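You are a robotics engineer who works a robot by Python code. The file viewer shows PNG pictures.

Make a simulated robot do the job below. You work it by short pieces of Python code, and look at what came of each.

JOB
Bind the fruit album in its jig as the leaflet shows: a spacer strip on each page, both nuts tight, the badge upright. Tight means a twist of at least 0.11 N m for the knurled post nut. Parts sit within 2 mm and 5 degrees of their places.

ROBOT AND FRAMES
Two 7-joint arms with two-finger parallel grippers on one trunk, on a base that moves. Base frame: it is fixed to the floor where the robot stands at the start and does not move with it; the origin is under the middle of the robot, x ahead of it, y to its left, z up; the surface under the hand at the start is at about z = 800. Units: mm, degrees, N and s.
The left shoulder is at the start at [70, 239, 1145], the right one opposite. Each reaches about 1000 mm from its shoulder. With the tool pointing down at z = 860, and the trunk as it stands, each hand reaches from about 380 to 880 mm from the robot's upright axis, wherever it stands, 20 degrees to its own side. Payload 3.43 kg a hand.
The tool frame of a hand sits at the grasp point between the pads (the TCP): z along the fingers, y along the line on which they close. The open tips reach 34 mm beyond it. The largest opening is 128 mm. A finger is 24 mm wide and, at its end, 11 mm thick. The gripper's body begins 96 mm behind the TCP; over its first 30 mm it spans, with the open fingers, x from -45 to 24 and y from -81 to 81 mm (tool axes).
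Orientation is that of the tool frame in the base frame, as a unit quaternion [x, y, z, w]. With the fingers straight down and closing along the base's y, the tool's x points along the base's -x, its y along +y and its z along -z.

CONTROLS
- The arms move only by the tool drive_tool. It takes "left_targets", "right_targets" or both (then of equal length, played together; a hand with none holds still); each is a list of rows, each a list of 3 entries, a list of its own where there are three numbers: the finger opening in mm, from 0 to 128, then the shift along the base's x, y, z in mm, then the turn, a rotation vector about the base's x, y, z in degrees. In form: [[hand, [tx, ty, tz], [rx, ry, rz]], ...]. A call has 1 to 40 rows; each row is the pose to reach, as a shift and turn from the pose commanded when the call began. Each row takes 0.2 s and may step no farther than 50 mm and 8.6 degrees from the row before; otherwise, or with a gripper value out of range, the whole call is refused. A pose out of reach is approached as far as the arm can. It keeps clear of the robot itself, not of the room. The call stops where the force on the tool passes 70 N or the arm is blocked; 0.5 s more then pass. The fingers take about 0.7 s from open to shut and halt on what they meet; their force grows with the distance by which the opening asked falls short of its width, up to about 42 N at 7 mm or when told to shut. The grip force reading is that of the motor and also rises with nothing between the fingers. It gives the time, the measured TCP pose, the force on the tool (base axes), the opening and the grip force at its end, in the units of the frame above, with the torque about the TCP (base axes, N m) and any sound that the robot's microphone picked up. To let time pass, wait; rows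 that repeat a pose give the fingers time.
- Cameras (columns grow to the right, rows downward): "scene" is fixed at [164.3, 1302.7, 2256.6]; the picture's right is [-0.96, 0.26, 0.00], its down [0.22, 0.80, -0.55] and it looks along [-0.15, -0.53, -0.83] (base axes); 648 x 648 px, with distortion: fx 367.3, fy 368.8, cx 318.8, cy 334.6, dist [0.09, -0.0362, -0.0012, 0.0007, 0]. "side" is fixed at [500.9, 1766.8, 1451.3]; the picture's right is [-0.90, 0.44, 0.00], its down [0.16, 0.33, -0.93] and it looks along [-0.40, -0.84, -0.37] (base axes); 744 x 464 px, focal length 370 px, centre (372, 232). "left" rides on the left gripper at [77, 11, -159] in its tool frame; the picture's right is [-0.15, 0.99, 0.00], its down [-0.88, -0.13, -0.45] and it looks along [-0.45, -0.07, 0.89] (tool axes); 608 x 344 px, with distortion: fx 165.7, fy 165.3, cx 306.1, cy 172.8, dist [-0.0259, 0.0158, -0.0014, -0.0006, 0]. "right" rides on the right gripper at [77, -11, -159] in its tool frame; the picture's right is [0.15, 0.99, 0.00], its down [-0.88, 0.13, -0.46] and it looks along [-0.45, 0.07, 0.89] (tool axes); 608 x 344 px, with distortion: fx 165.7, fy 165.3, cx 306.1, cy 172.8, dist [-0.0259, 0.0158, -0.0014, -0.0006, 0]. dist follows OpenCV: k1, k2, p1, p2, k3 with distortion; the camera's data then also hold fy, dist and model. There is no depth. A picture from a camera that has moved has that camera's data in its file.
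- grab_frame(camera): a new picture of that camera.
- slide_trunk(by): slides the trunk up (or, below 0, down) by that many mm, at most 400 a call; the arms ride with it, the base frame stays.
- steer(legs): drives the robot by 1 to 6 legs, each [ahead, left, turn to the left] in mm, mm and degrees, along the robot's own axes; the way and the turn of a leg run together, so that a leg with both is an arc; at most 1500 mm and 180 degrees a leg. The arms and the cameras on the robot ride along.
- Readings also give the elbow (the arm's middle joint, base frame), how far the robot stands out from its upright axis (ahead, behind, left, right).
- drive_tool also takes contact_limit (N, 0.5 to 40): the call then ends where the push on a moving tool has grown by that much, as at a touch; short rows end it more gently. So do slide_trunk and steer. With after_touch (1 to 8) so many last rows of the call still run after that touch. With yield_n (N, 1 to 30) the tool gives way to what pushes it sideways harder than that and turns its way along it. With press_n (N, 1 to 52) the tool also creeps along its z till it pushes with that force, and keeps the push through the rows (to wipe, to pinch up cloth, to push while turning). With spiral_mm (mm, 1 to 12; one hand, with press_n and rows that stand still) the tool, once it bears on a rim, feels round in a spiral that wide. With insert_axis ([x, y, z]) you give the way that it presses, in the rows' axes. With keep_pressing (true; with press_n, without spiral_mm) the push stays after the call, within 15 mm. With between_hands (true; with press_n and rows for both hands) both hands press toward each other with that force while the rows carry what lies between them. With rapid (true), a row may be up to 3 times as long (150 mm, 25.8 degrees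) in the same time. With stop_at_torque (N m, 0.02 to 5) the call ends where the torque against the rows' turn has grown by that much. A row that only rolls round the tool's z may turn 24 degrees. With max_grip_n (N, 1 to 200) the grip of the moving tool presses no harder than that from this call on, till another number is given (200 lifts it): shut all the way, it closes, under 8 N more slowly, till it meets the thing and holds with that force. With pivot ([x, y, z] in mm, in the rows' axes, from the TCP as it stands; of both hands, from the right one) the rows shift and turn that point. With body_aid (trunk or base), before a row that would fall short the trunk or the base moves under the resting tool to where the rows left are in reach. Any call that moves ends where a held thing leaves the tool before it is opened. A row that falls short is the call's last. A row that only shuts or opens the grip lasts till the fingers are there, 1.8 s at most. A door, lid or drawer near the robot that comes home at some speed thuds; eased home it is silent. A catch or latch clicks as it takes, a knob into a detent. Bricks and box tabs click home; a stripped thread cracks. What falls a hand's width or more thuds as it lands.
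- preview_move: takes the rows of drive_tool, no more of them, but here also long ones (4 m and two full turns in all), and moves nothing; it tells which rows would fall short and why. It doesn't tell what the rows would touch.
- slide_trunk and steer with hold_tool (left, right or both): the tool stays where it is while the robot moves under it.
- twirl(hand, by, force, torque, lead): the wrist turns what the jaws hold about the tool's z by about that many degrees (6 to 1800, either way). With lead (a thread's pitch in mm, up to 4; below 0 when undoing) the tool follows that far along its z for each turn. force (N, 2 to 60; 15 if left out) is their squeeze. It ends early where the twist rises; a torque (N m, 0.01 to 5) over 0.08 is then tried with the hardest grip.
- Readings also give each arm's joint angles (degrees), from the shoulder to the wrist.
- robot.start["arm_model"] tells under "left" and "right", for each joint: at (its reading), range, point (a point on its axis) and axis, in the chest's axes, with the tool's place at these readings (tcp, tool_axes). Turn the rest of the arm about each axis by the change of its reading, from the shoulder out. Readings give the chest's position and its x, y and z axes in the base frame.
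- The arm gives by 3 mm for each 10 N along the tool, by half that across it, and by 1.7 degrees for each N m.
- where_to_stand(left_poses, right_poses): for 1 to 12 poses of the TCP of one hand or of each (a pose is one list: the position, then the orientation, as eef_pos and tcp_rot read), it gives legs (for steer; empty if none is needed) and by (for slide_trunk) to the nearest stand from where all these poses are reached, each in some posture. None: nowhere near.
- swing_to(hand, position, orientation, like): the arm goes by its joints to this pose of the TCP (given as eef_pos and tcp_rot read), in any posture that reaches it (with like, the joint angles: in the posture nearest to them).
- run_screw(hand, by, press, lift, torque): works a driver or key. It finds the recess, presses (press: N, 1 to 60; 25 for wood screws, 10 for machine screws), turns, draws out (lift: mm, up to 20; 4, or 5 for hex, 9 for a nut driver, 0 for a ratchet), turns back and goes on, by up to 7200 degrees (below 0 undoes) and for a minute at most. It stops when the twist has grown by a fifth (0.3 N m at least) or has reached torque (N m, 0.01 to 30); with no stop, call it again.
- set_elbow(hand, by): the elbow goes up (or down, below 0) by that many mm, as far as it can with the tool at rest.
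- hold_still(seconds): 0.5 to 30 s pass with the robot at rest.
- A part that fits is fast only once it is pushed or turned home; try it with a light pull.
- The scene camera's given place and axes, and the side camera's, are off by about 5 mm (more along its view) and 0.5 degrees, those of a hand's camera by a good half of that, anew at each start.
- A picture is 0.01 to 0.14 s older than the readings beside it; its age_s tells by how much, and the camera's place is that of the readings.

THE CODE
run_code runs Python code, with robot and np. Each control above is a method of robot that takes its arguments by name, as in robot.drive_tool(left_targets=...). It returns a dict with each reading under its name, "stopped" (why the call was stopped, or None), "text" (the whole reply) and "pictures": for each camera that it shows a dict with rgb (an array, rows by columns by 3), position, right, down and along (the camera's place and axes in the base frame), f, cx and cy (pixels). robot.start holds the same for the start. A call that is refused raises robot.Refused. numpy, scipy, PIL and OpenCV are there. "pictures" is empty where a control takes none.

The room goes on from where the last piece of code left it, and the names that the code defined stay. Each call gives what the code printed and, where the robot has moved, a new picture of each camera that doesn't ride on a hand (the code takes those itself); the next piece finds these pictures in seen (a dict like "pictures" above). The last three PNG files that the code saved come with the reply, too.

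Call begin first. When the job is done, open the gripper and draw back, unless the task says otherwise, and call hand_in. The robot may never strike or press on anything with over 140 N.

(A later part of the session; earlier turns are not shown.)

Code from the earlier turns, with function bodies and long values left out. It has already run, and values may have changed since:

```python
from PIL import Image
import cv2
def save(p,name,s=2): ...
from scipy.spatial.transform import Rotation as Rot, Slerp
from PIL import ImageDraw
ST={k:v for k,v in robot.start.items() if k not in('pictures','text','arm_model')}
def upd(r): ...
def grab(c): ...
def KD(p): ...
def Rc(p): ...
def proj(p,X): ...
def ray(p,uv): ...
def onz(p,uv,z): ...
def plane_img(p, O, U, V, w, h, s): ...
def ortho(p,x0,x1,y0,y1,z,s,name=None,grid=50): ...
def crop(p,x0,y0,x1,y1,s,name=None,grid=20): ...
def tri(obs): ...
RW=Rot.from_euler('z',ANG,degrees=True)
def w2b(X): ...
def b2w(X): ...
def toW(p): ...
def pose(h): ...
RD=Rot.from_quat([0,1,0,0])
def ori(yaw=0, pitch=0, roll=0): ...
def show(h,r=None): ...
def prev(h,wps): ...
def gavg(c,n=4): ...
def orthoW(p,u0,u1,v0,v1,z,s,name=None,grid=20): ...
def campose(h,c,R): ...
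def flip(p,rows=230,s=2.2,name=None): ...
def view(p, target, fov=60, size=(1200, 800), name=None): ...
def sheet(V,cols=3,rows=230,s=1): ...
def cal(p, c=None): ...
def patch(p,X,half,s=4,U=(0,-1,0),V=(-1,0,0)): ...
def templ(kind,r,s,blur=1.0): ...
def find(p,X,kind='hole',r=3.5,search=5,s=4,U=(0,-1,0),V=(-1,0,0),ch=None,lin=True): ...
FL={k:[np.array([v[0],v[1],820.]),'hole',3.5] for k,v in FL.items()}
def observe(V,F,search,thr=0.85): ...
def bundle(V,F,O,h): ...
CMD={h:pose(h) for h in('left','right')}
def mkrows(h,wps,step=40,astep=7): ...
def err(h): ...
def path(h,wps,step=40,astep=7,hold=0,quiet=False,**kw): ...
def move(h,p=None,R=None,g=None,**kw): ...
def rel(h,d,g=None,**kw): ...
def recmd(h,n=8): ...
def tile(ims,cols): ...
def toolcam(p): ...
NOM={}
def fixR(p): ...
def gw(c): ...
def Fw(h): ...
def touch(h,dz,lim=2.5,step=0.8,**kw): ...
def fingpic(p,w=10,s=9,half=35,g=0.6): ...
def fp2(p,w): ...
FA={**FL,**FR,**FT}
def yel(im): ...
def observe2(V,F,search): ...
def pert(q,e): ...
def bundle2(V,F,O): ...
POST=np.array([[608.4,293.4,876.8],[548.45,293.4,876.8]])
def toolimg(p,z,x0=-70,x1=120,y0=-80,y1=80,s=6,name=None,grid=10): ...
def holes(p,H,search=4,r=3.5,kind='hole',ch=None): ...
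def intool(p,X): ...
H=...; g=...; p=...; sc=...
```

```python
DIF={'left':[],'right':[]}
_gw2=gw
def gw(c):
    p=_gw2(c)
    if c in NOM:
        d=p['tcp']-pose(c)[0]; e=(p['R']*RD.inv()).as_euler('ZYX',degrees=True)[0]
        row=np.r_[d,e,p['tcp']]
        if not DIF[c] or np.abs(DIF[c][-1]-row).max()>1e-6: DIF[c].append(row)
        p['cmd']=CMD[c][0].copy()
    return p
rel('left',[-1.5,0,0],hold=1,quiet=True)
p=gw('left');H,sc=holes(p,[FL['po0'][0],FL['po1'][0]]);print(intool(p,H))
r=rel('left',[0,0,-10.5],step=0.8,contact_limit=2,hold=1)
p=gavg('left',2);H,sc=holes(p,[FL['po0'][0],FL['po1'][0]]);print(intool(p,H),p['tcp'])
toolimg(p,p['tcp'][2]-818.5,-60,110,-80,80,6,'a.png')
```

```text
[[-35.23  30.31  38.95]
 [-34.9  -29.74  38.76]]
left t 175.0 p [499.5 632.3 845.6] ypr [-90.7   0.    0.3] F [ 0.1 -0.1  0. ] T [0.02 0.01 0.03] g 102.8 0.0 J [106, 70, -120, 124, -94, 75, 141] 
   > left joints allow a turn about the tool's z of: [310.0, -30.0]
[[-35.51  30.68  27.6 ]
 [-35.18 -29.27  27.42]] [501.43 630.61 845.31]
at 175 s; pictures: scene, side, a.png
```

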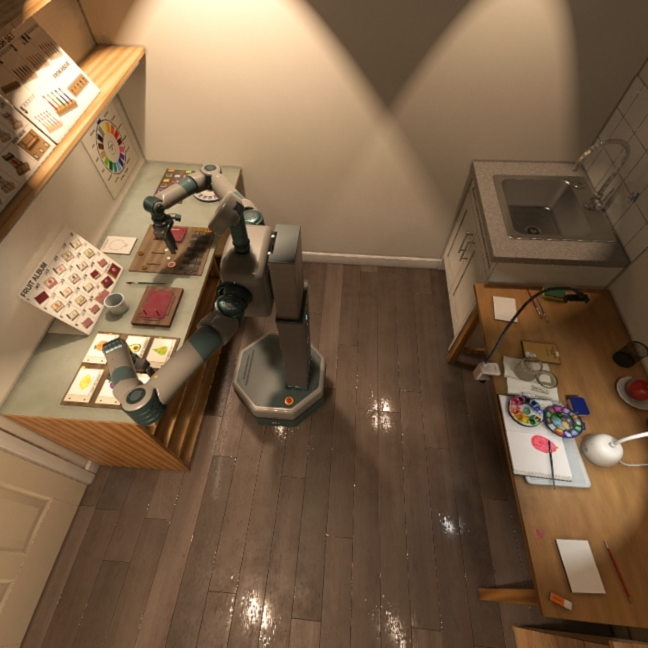

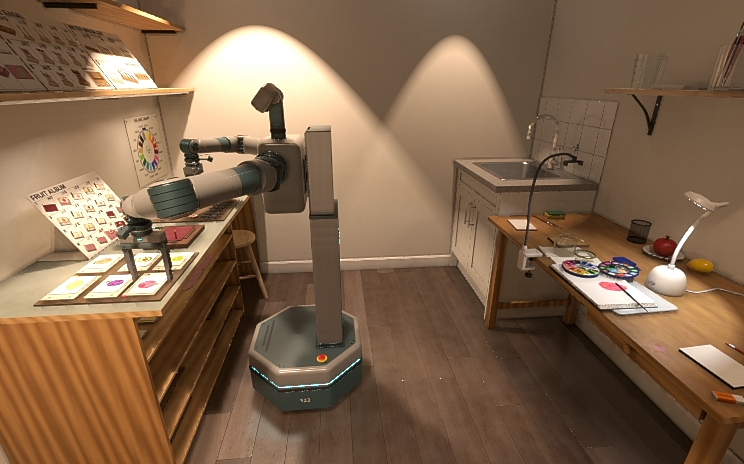

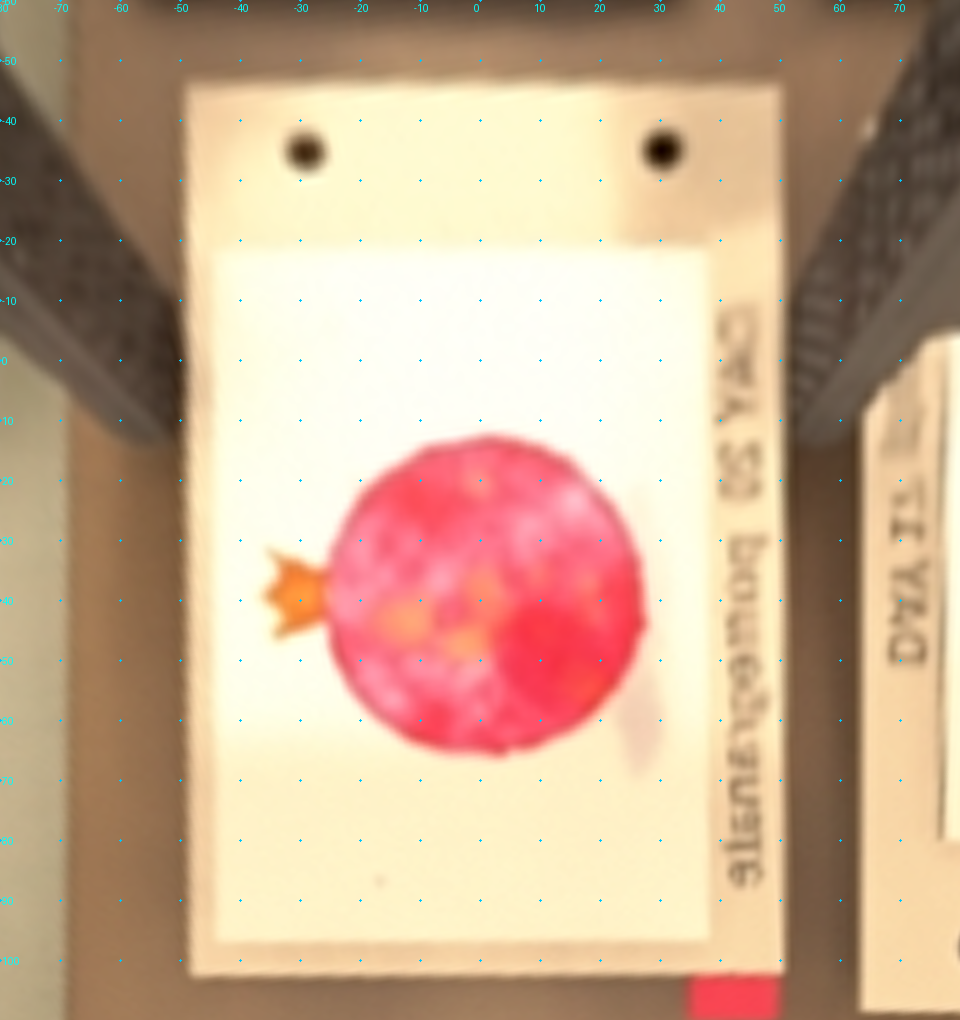

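```python
r=move('left',g=88,max_grip_n=18,hold=4)
p=gavg('left',2);H,sc=holes(p,[FL['po0'][0],FL['po1'][0]]);HT=intool(p,H);print(HT,p['tcp'])
r=rel('left',[0,0,20],step=5,hold=1)
def held(p,HT,search=4,r=3.5,kind='hole',ch=None):
    t=toolcam(p); out=[find(t,X,kind,r,search,U=(0,1,0),V=(1,0,0),ch=ch) for X in HT]
    return np.array([o[0] if o[0] is not None else [np.nan]*3 for o in out]),[round(o[1],2) for o in out]
p=gavg('left',2);print(held(p,HT))
toolimg(p,HT[0][2],-60,110,-80,80,6,'a.png')
```

```text
left t 176.4 p [499.1 631.3 846.1] ypr [-90.7  -0.    0.2] F [ 0.3  0.  -0.5] T [ 0.   -0.01 -0.03] g 99.1 16.2 J [106, 70, -120, 123, -94, 75, 141] 
   > left joints allow a turn about the tool's z of: [310.0, -30.0]
[[-35.81  29.63  28.22]
 [-35.48 -30.64  28.12]] [500.73 630.25 845.96]
left t 177.7 p [499.8 632.  865.5] ypr [-90.7  -0.    0. ] F [ 0.4 -0.1 -0.6] T [-0.    0.01  0.03] g 99.1 15.9 J [108, 71, -119, 124, -92, 77, 141] 
   > left joints allow a turn about the tool's z of: [310.0, -30.0]
(array([[-36.05,  29.94,  28.22],
       [-35.66, -30.67,  28.12]]), [0.95, 0.99])
at 178 s; pictures: scene, side, a.png
```

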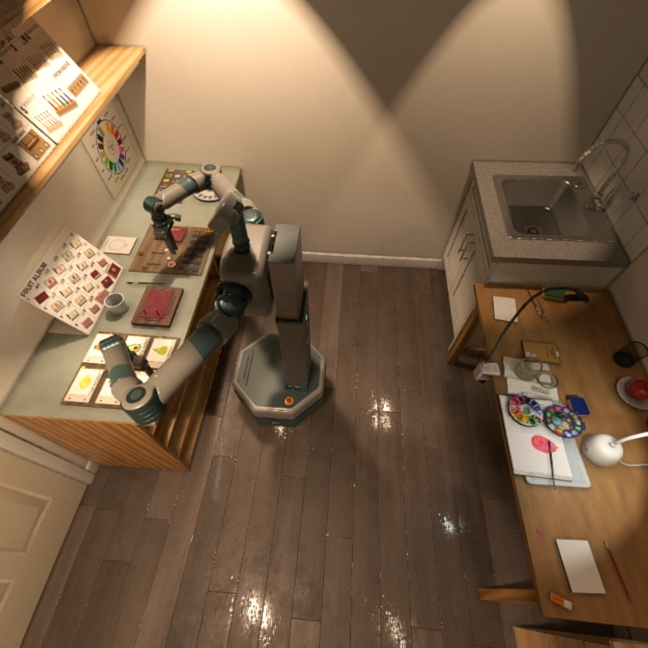

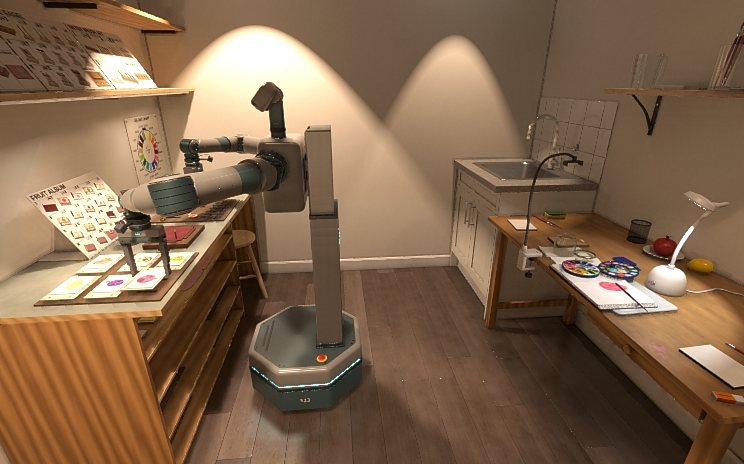

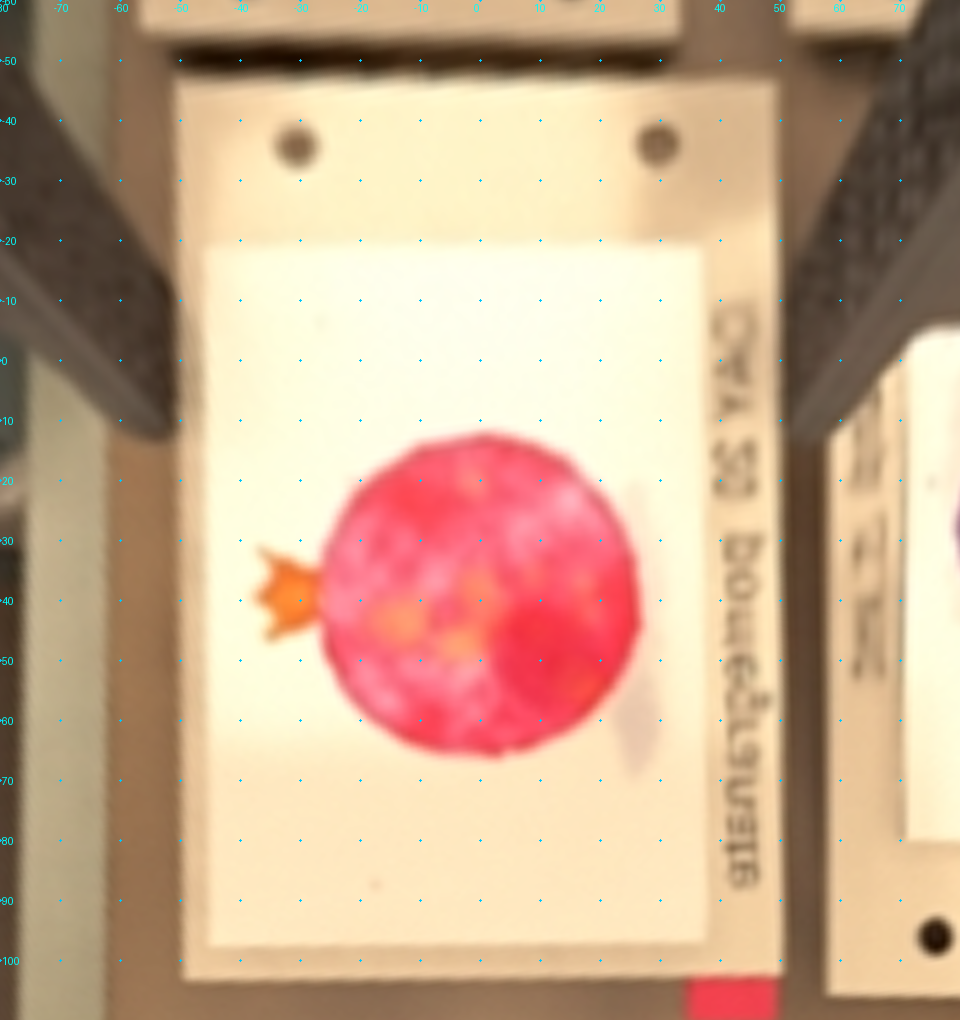

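```python
path('left',[([505,625,935],None,None),([540,520,935],ori(180),None),([578,400,935],ori(90),None)],astep=7,step=30)
path('left',[([578,225,925],ori(90),None)],step=30,hold=1)
def posts(p,search=4):
    return holes(p,POST,search,2.2,'disc',yel)
p=gavg('left',3); HT2,sc=held(p,HT); print(HT2,sc); PP,sc=posts(p); print(PP,sc,p['tcp'],p['cmd'])
toolimg(p,p['tcp'][2]-876.8,-100,110,-80,80,5,'a.png')
print(np.array(DIF['left']))
```

```text
left t 184.1 p [578.1 397.7 936.3] ypr [90.1 -0.2 -0. ] F [ 0.7 -0.1  0. ] T [ 0.06 -0.03 -0.01] g 99.1 15.7 J [105, 38, -104, 114, -82, 80, -16] 
   > left joints allow a turn about the tool's z of: [150.0, -190.0]
left t 186.8 p [576.9 225.7 924.2] ypr [90.1 -0.   0. ] F [ 1.1  1.  -0.7] T [0.02 0.01 0.01] g 99.1 15.8 J [102, 15, -103, 103, -81, 78, -4] 
   > left joints allow a turn about the tool's z of: [160.0, -200.0]
[[-36.72  29.56  28.22]
 [-36.05 -30.04  28.12]] [0.79, 0.89]
[[608.67 293.06 876.8 ]
 [550.95 295.15 876.8 ]] [0.97, 0.5] [577.83 224.74 924.8 ] [578. 225. 925.]
[[  1.02  -0.72   0.44 -90.81 500.52 630.06 856.64]
 [  1.95  -1.65  -0.29 -90.71 501.43 630.61 845.31]
 [  1.62  -1.02  -0.14 -90.84 500.73 630.25 845.96]
 [  0.31  -2.94   1.89 -90.87 500.12 629.02 867.39]
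 [  0.96  -0.96   0.6   90.06 577.83 224.74 924.8 ]]
at 187 s; pictures: scene, side, a.png
```

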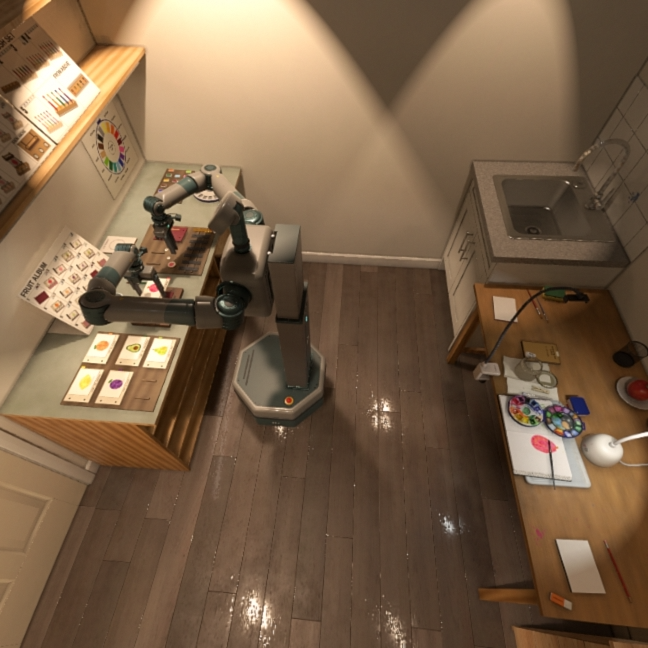

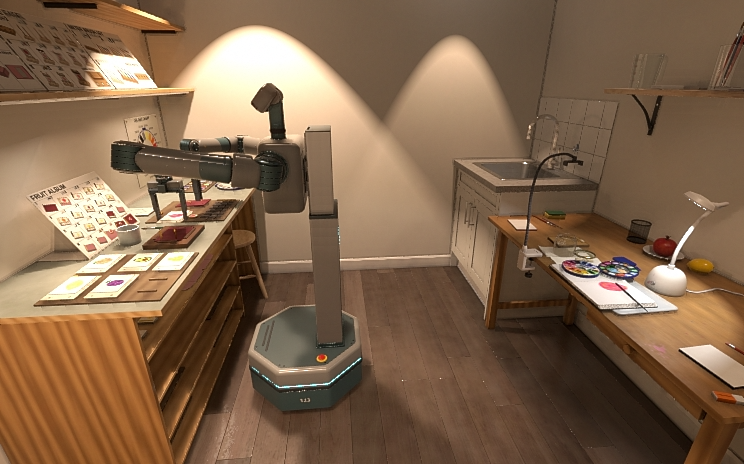

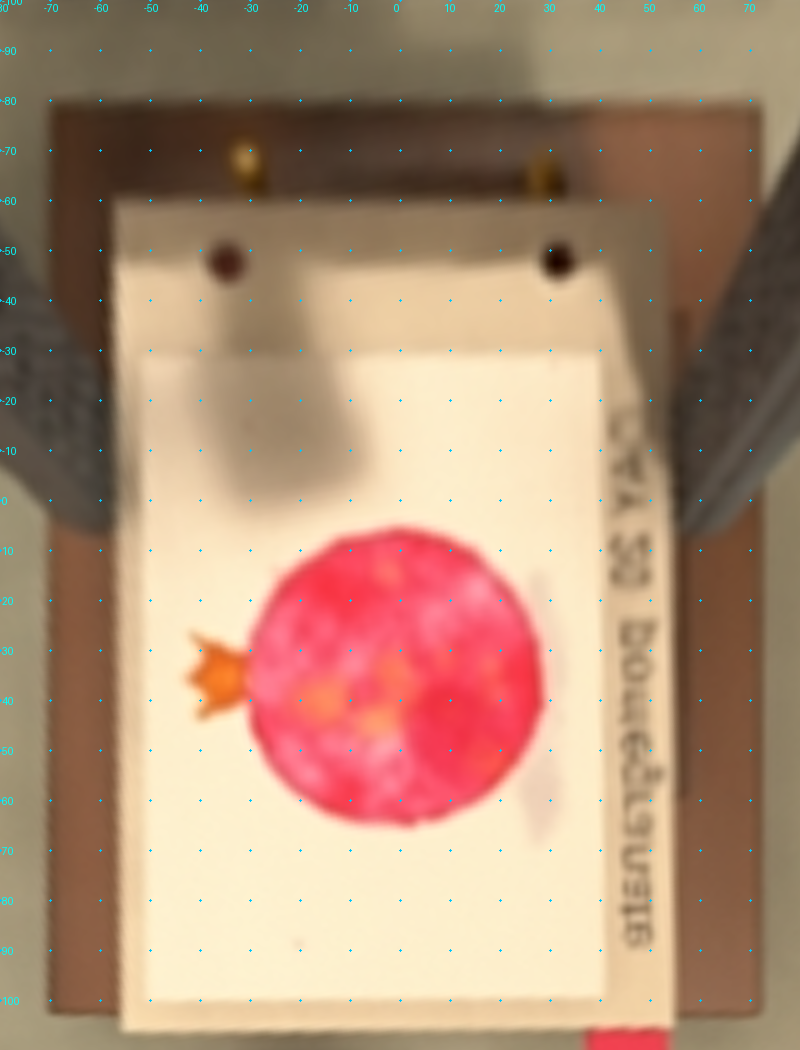

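```python
BIAS={'left':np.array([1.3,-1.4,0]),'right':np.zeros(3)}
def pose(h):
    return b2w(ST[h+'_eef_pos'])+BIAS[h], RW.inv()*Rot.from_quat(ST[h+'_tcp_rot'])
for row in DIF['left']: row[:3]-=BIAS['left']
def target(HT,yaw0,P=None):
    P=POST if P is None else P
    R=ori(yaw0); W=R.apply(HT); a=W[0]-W[1]; b=P[0]-P[1]
    if a[:2]@b[:2]<0: b=-b
    d=np.degrees(np.arctan2(a[0]*b[1]-a[1]*b[0],a[:2]@b[:2]))
    R=ori(yaw0+d); return (P.mean(0)-R.apply(HT).mean(0))[:2],R,yaw0+d
def est(h):
    p=gw(h); return 0.55*p['tcp']+0.45*pose(h)[0],p
def settle(h,xyz,R,n=2,tol=0.45):
    # go there, and trim by the readings
    xyz=np.asarray(xyz,float)
    move(h,xyz,R,hold=1,quiet=True,step=25)
    for i in range(n):
        e,p=est(h); d=e-xyz
        dr=(p['R']*R.inv()).as_rotvec()
        print('  off',d,np.degrees(dr))
        if np.abs(d[:2]).max()<tol and np.degrees(np.abs(dr)).max()<0.2: break
        CMD[h]=(CMD[h][0]+0.7*d,Rot.from_rotvec(0.8*dr)*CMD[h][1])
        move(h,xyz,R,hold=1,quiet=True)
    return p
HT=np.array([[-36.0,29.7,28.2],[-35.6,-30.4,28.2]])
xy,R,yw=target(HT,90); print(xy,yw)
CMD['left']=(CMD['left'][0]+[-0.3,-0.2,0],CMD['left'][1])
p=settle('left',[xy[0],xy[1],912],R)
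toolimg(gavg('left',2),28.2,-70,30,-70,70,7,'a.png')
r=rel('left',[0,0,-12],step=0.8,contact_limit=2,hold=2)
toolimg(gavg('left',2),28.2,-70,30,-70,70,7,'b.png')
```

```text
[578.31 257.6 ] 90.38133067242309
  off [ 0.48 -1.26 -0.76] [0.18 0.06 0.16]
  off [ 0.26  0.59 -0.69] [0.08 0.02 0.21]
left t 192.4 p [579.1 255.6 900.7] ypr [90.  -0.3  0.1] F [-0.7 -0.2  0.2] T [0.01 0.03 0.  ] g 99.1 15.9 J [100, 19, -104, 106, -83, 77, -5] 
   > left joints allow a turn about the tool's z of: [160.0, -180.0]
at 192 s; pictures: scene, side, a.png, b.png
```

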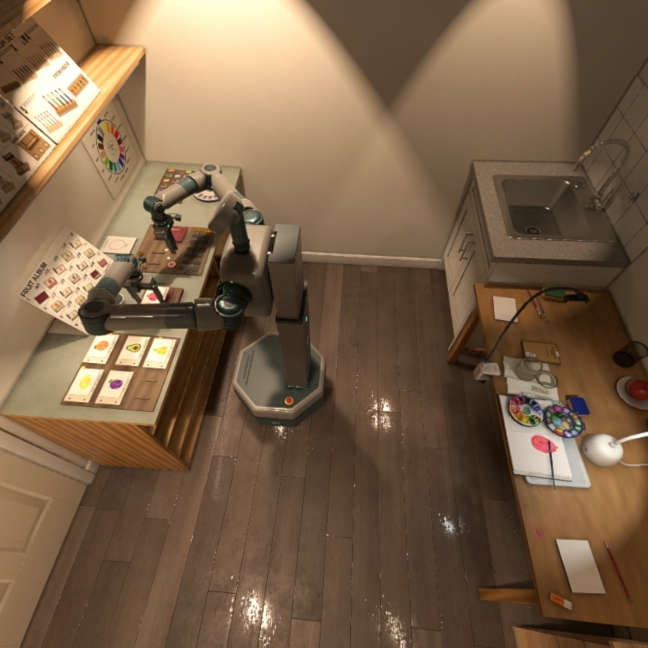

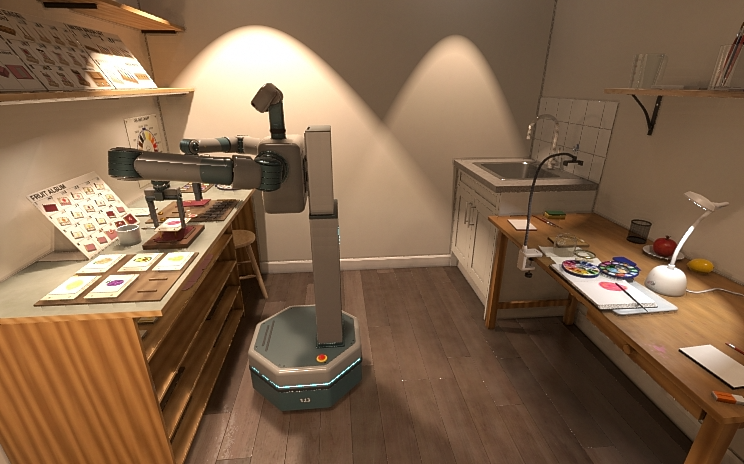

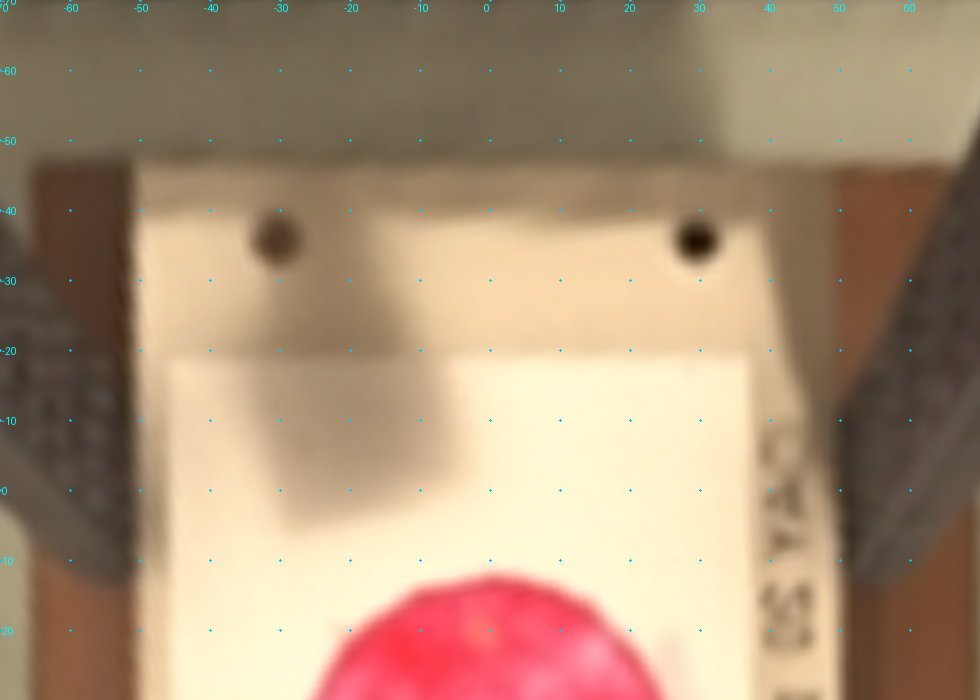

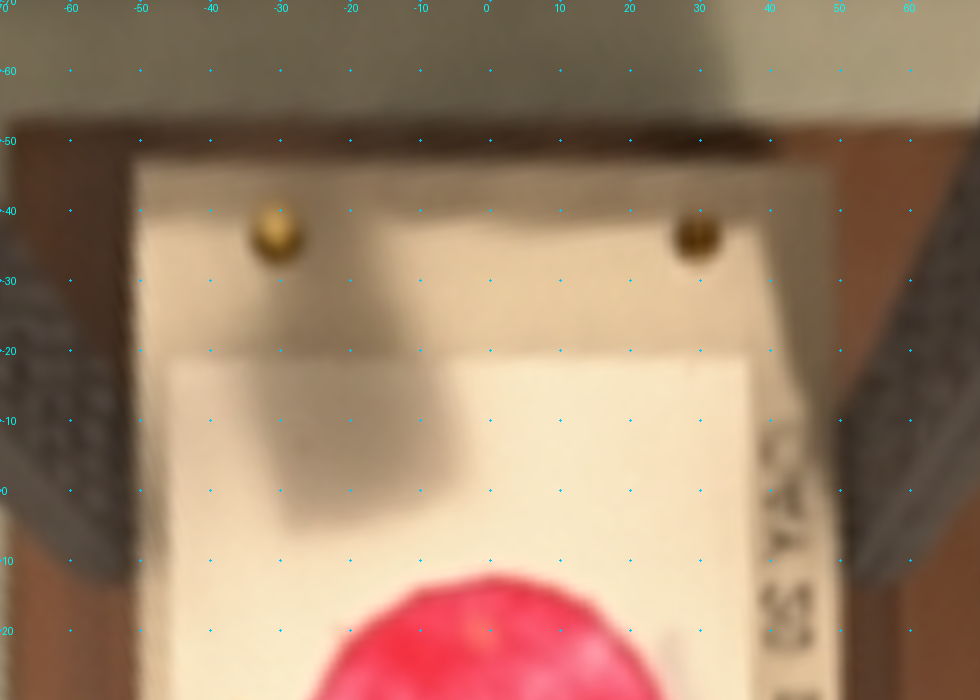

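```python
z=CMD['left'][0][2]
r=rel('left',[0,0,868-z],step=2.5,contact_limit=3,hold=1)
if not r['stopped']: r=touch('left',7,lim=2.5)
p=gavg('left',2);print(p['tcp'])
toolimg(p,28.2,-80,120,-80,80,5,'a.png')
```

```text
left t 193.8 p [578.7 257.1 894.5] ypr [90.1 -0.3  0.1] F [-1.5  0.2 -0.1] T [-0.04  0.01  0.  ] g 99.1 15.9 J [100, 19, -104, 106, -84, 77, -5] STOP:stopped in row 5 (left hand): the force on the tool changed by as much as was asked; the commanded pose now lies on the row's line, as far along as the tool got
   > left joints allow a turn about the tool's z of: [160.0, -180.0]
   > stopped in row 5 (left hand): the force on the tool changed by as much as was asked; the commanded pose now lies on the row's line, as far along as the tool got
[580.38 257.71 896.14]
at 194 s; pictures: scene, side, a.png
```

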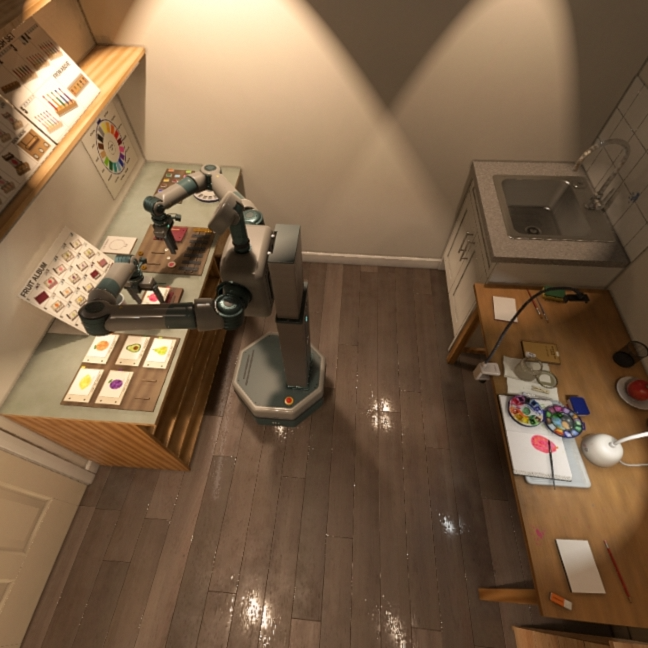

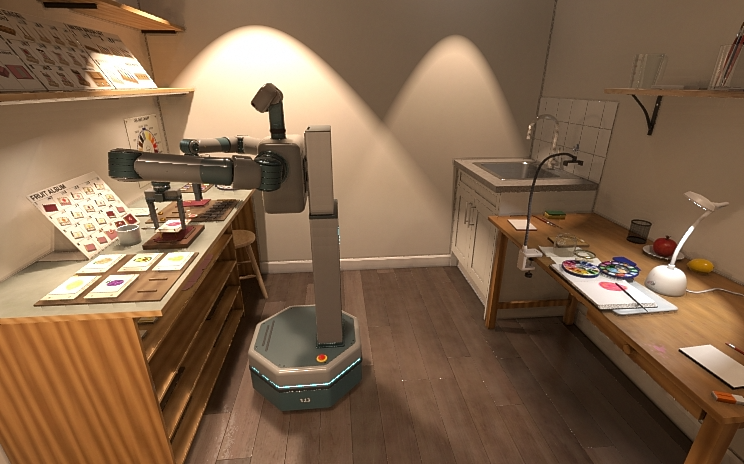

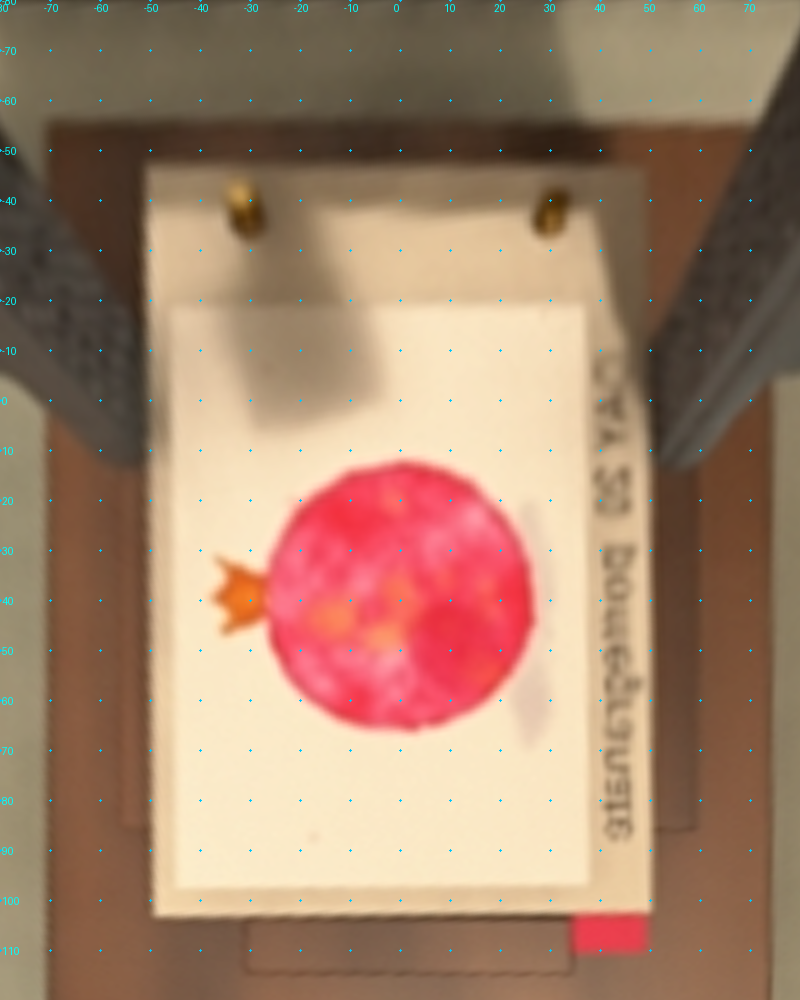

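```python
def meanF(h,t=0.6):
    upd(robot.hold_still(seconds=t)); return Fw(h)
def brief(h,tag=''):
    print('  ',tag,'p',pose(h)[0].round(1),'F',Fw(h).round(1),'T',b2w(ST[h+'_torque']).round(2),'g',ST[h+'_grip_width'],ST[h+'_gripper_force'])
def raw(h,d,step,**kw):
    rows,(p,R,g)=mkrows(h,[(CMD[h][0]+np.asarray(d,float),None,None)],step)
    rows+=[rows[-1]]*min(kw.pop('hold',1),40-len(rows))
    r=upd(robot.drive_tool(**{h+'_targets':rows},**kw))
    if r['stopped']:
        # the command stays on the row's line: keep u, v and take z from the reading
        q=CMD[h][0].copy(); q[2]=pose(h)[0][2]; CMD[h]=(q,CMD[h][1])
    else: CMD[h]=(p,R)
    if 'sound' in r['text'] or 'heard' in r['text']: print([l for l in r['text'].split('\n') if 'sound' in l or 'heard' in l])
    return r
def slide(h,zend,step=1.5,lim=3,tries=6,near=2.5):
    for i in range(tries):
        dz=zend-CMD[h][0][2]
        if dz>-0.3: return True
        r=raw(h,[0,0,max(dz,-step*38)],step,contact_limit=lim)
        if not r['stopped']: continue
        F=meanF(h); brief(h,'stop')
        if pose(h)[0][2]<zend+near: return True
        f=F[:2]; n=np.linalg.norm(f)
        if n>0.6: raw(h,list(f/n*min(0.4+0.15*n,1.0))+[0],1)
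    return False
F=meanF('left');brief('left')
raw('left',[-0.7,0,0],1);F=meanF('left');brief('left')
print(slide('left',868));brief('left')
```

```text
p [578.6 257.  894.5] F [-0.2 -1.5 -0.6] T [0.03 0.04 0.02] g 99.1 15.6
    p [578.6 256.9 894.5] F [ 0.4  0.  -0.8] T [ 0.04 -0.01  0.05] g 99.1 16.1
   stop p [578.2 257.  894.4] F [-0.5 -0.5 -0.1] T [0.   0.02 0.02] g 99.1 16.1
   stop p [578.  256.  894.2] F [ 0.5 -0.  -0.6] T [ 0.04 -0.01  0.01] g 99.1 16.4
True
    p [579.6 255.6 867.7] F [-0.7 -0.2  0. ] T [0.04 0.01 0.02] g 99.1 15.6
at 204 s; pictures: scene, side
```

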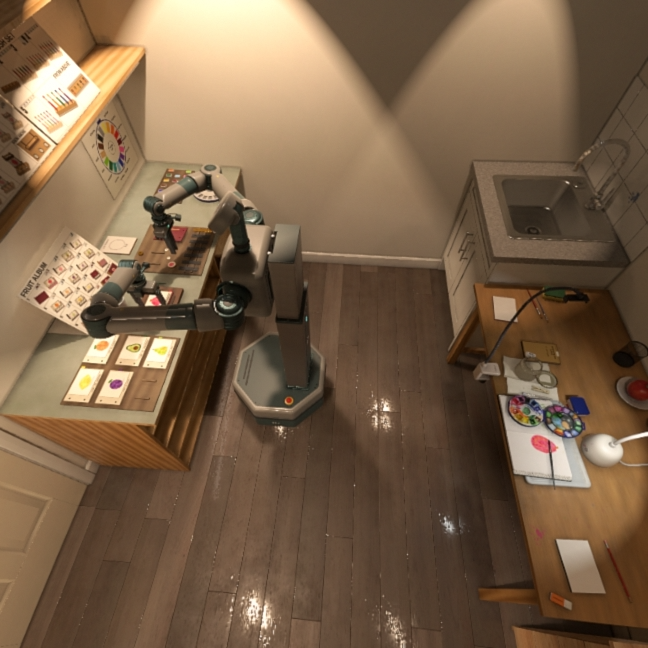

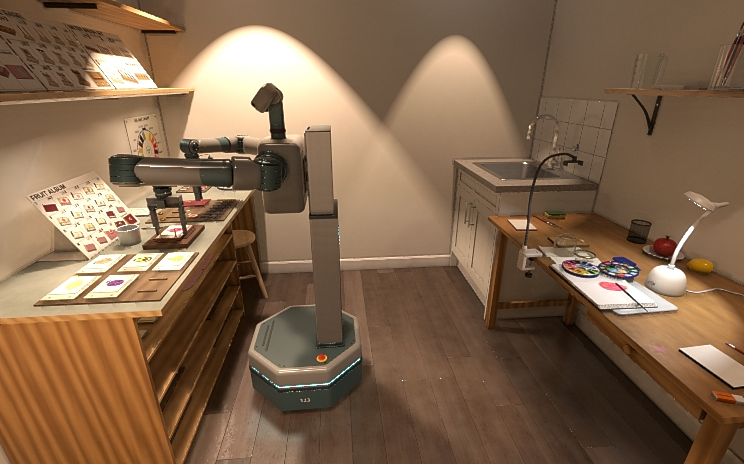

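```python
r=raw('left',[0,0,-7],0.8,contact_limit=2.5);brief('left',r['stopped'])
p=gavg('left',2);A=toolimg(p,28.2,-80,120,-80,80,4)
raw('left',[0,0,0.6],1)
r=move('left',g=112,hold=3)
move('left',CMD['left'][0]+[0,0,60],step=15,hold=1)
p=gavg('left',2);B=orthoW(cal(p),500,660,130,330,832,4)
A.save('a.png');B.save('b.png')
```

```text
stopped in row 9 (left hand): the force on the tool changed by as much as was asked; the commanded pose now lies on the row's line, as far along as the tool got p [578.3 257.5 864.2] F [0.4 0.8 0. ] T [ 0.02 -0.02 -0.01] g 99.1 16.0
left t 207.6 p [578.7 256.  863.1] ypr [90.  -0.3  0. ] F [-0.1  0.1 -0.7] T [ 0.04  0.03 -0.02] g 112.1 0.0 J [97, 19, -106, 106, -87, 75, -4] 
   > left joints allow a turn about the tool's z of: [160.0, -180.0]
left t 208.9 p [577.9 256.7 924.8] ypr [90.  -0.3  0.1] F [-0.  -0.5 -0.3] T [ 0.02  0.02 -0.04] g 112.1 0.0 J [102, 20, -102, 106, -82, 79, -5] 
   > left joints allow a turn about the tool's z of: [160.0, -180.0]
at 209 s; pictures: scene, side, a.png, b.png
```

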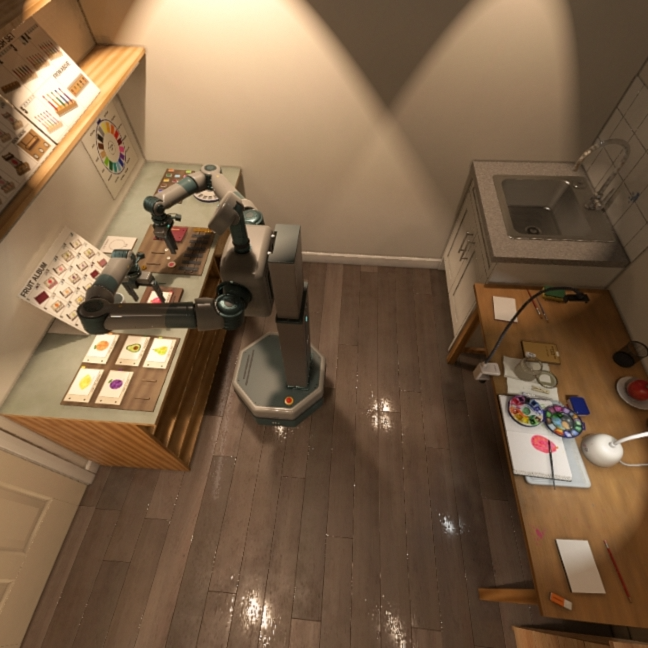

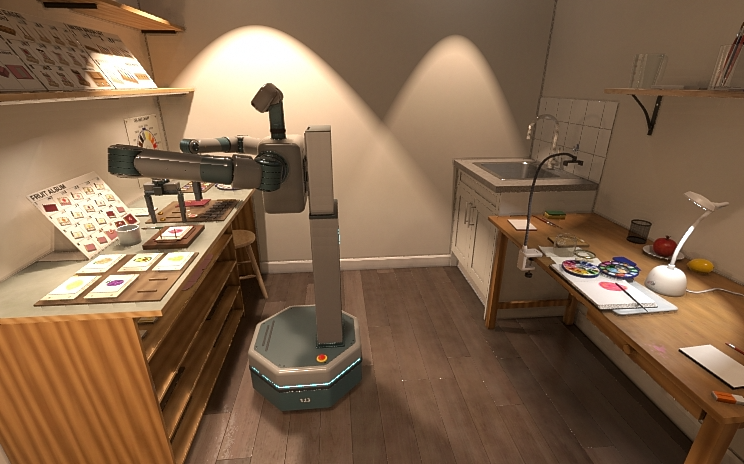

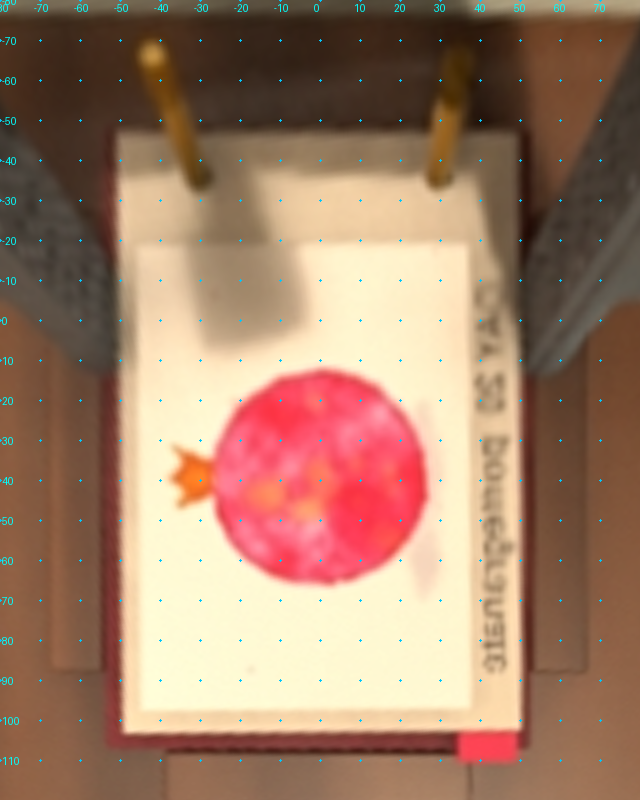

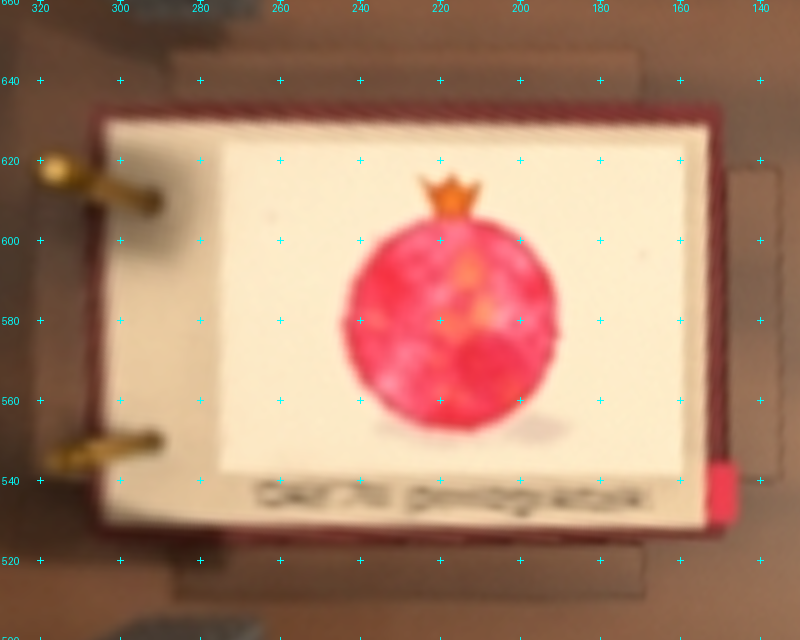

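```python
path('left',[([578,300,935],None,None),([606,512,935],ori(90),106)])
SH=[np.array([FA['s00'][0],FA['s00'][0]+[-60,-0.5,0]]),np.array([FA['s10'][0],FA['s11'][0]]),np.array([FA['s20'][0],FA['s21'][0]]),np.array([FA['s30'][0],FA['s31'][0]]),np.array([FA['s40'][0],FA['s40'][0]+[-60,-0.4,0]]),np.array([FA['s50'][0],FA['s51'][0]]),np.array([FA['b0'][0],FA['b0'][0]+[-60,-0.2,0]])]
for s_ in SH: s_[:,2]=818.2
path('right',[([502.5,-23.7,900],ori(0.5),0),([502.5,-23.7,860],None,None)],hold=2)
p=gw('right')
r=raw('right',[0,0,-12],0.8,contact_limit=2);brief('right',r['stopped']);p=gw('right');print(p['tcp'])
raw('right',[0,0,4],2);r=raw('right',[0,0,-7],0.8,contact_limit=2);brief('right',r['stopped']);p=gw('right');print(p['tcp'])
move('right',[502.5,-23.7,860],g=32,hold=3)
p=gavg('right',3);H,sc=holes(p,SH[0]);print(H,sc,intool(p,H))
def bright(I,g=0.6): return Image.fromarray((255*(np.array(I)/255)**g).astype(np.uint8))
bright(toolimg(p,p['tcp'][2]-818.5,-70,70,-70,70,7)).save('a.png')
print(np.array(DIF['right']))
```

```text
left t 212.0 p [607.1 511.7 935.8] ypr [89.8  0.3  0.2] F [-1.2 -0.1 -0.1] T [0.03 0.03 0.02] g 106.2 0.1 J [104, 50, -105, 109, -83, 83, -32] 
   > left joints allow a turn about the tool's z of: [140.0, -200.0]
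right t 213.3 p [501.2 -24.9 857.7] ypr [0.3 0.2 0. ] F [-0.8 -0.4  0.4] T [ 0.02 -0.02 -0.01] g 0.0 32.4 J [78, 55, -85, 129, -98, 91, -106] 
   > right joints allow a turn about the tool's z of: [280.0, -60.0]
   stopped in row 13 (right hand): the force on the tool changed by as much as was asked; the commanded pose now lies on the row's line, as far along as the tool got p [500.1 -25.4 851.5] F [0.  0.8 0.2] T [ 0.02  0.05 -0.01] g 0.0 33.2
[500.07 -24.53 851.99]
   stopped in row 8 (right hand): the force on the tool changed by as much as was asked; the commanded pose now lies on the row's line, as far along as the tool got p [500.8 -24.2 851.2] F [ 0.   0.8 -0.1] T [ 0.02  0.01 -0.02] g 0.0 32.6
[501.07 -24.63 852.4 ]
right t 220.5 p [500.2 -25.  858.9] ypr [0.3 0.1 0. ] F [-1.2 -0.6  0. ] T [ 0.04 -0.05 -0.04] g 31.9 0.0 J [78, 55, -84, 129, -98, 91, -106] 
   > right joints allow a turn about the tool's z of: [280.0, -60.0]
[[531.06 -24.01 818.2 ]
 [472.6  -24.69 818.2 ]] [0.98, 0.8] [[-30.98   0.59  41.26]
 [ 27.48   0.24  41.17]]
[[  0.65  -0.95   0.75   0.19 501.87 -25.89 858.45]
 [ -0.03   0.84   0.49   0.29 500.07 -24.53 851.99]
 [  0.22  -0.4    1.2    0.26 501.07 -24.63 852.4 ]
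 [ -0.16   0.24   0.51   0.32 500.02 -24.77 859.41]]
at 221 s; pictures: scene, side, a.png
```

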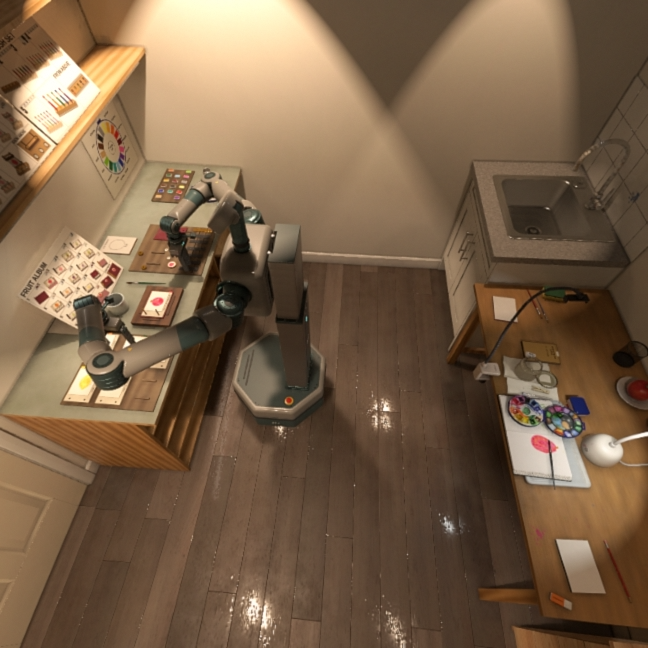

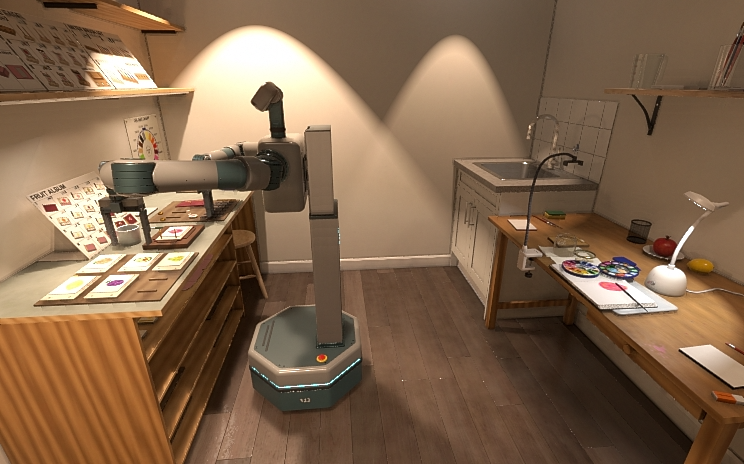

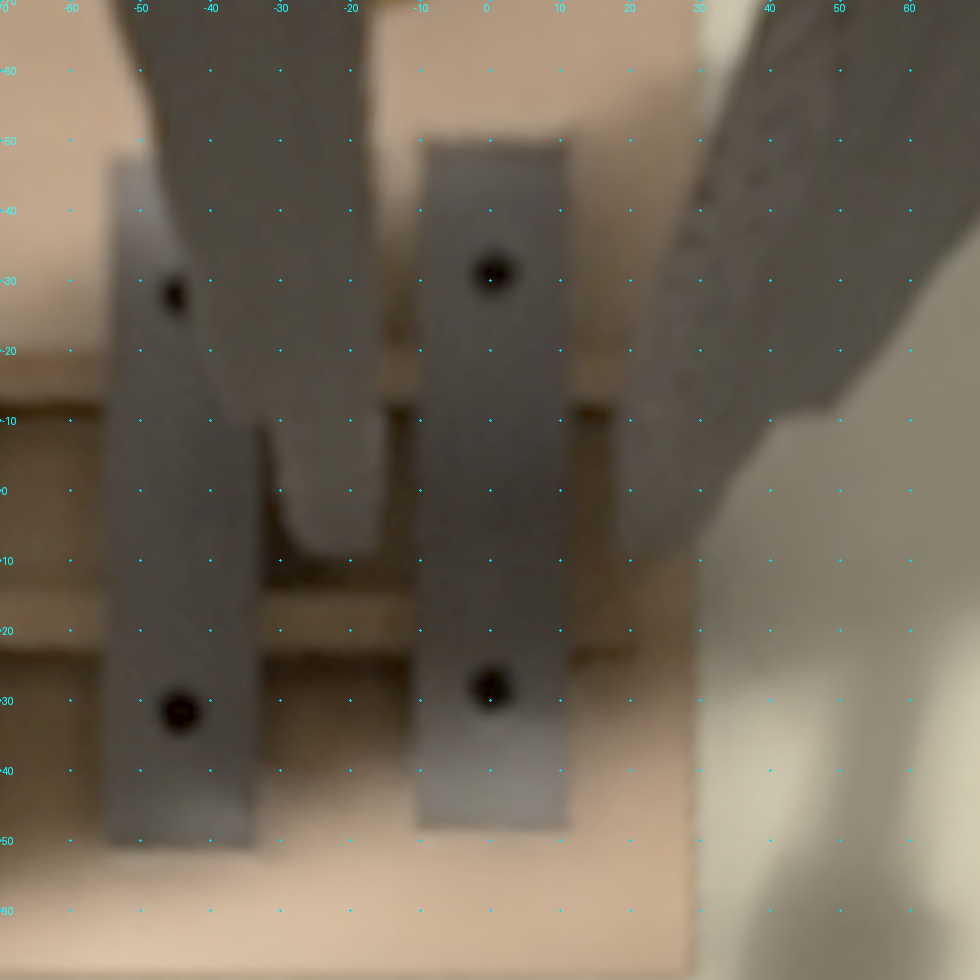

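```python
BIAS['right']=np.array([0.1,-0.1,0.0])
def normch(im):
    g=np.log(im.mean(2)+4); 
    u8=np.clip((g-g.min())/(g.max()-g.min()+1e-6)*255,0,255).astype(np.uint8)
    bg=cv2.medianBlur(u8,51).astype(np.float32)
    return -np.abs(u8.astype(np.float32)-bg)
print(holes(p,SH[0],ch=normch))
p=settle('right',[502.3,-23.8,857],ori(0.5))
p=gavg('right',2);H,sc=holes(p,SH[0],ch=normch);print(H,sc,intool(p,H))
r=raw('right',[0,0,848-CMD['right'][0][2]],0.8,contact_limit=2);brief('right',r['stopped'])
if not r['stopped']:
    r=move('right',g=8,max_grip_n=15,hold=4)
    p=gavg('right',2);H,sc=holes(p,SH[0],ch=normch);HT=intool(p,H);print(H,sc,HT,p['tcp'])
    A=bright(toolimg(p,HT[0][2],-60,60,-40,40,7))
    rel('right',[0,0,25],step=6,hold=1)
    p=gavg('right',2);print(held(p,HT,ch=normch))
    tile([A,bright(toolimg(p,HT[0][2],-60,60,-40,40,7))],2).save('a.png')
```

```text
(array([[531.22, -24.06, 818.2 ],
       [471.85, -24.71, 818.2 ]]), [0.92, 0.93])
  off [-1.37 -0.45 -0.25] [ 0.01 -0.12 -0.21]
  off [-0.15 -0.57 -0.1 ] [-0.05 -0.09  0.31]
[[532.28 -23.99 818.2 ]
 [472.63 -24.5  818.2 ]] [0.93, 0.94] [[-30.71  -0.26  38.79]
 [ 28.94  -0.32  38.79]]
   None p [502.9 -23.  847.2] F [-0.2  0.2  0.8] T [-0.05  0.01 -0.02] g 31.9 0.1
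right t 226.9 p [502.6 -22.5 847.6] ypr [ 0.3 -0.2 -0. ] F [ 0.7 -1.2  0.7] T [-0.   -0.02 -0.03] g 21.2 12.5 J [77, 55, -85, 129, -99, 90, -107] 
   > right joints allow a turn about the tool's z of: [280.0, -60.0]
[[532.96 -23.17 818.2 ]
 [473.03 -23.22 818.2 ]] [0.92, 0.91] [[-31.24   0.22  30.87]
 [ 28.68   0.47  31.15]] [501.87 -23.5  849.22]
right t 228.3 p [503.1 -24.6 874.4] ypr [ 0.3 -0.2 -0. ] F [-0.6  0.3 -0.1] T [-0.01  0.01 -0.01] g 21.2 12.4 J [79, 55, -83, 129, -96, 92, -106] 
   > right joints allow a turn about the tool's z of: [280.0, -60.0]
(array([[-30.26,   0.28,  30.87],
       [ 29.14,   0.68,  31.15]]), [0.91, 0.84])
at 228 s; pictures: scene, side, a.png
```

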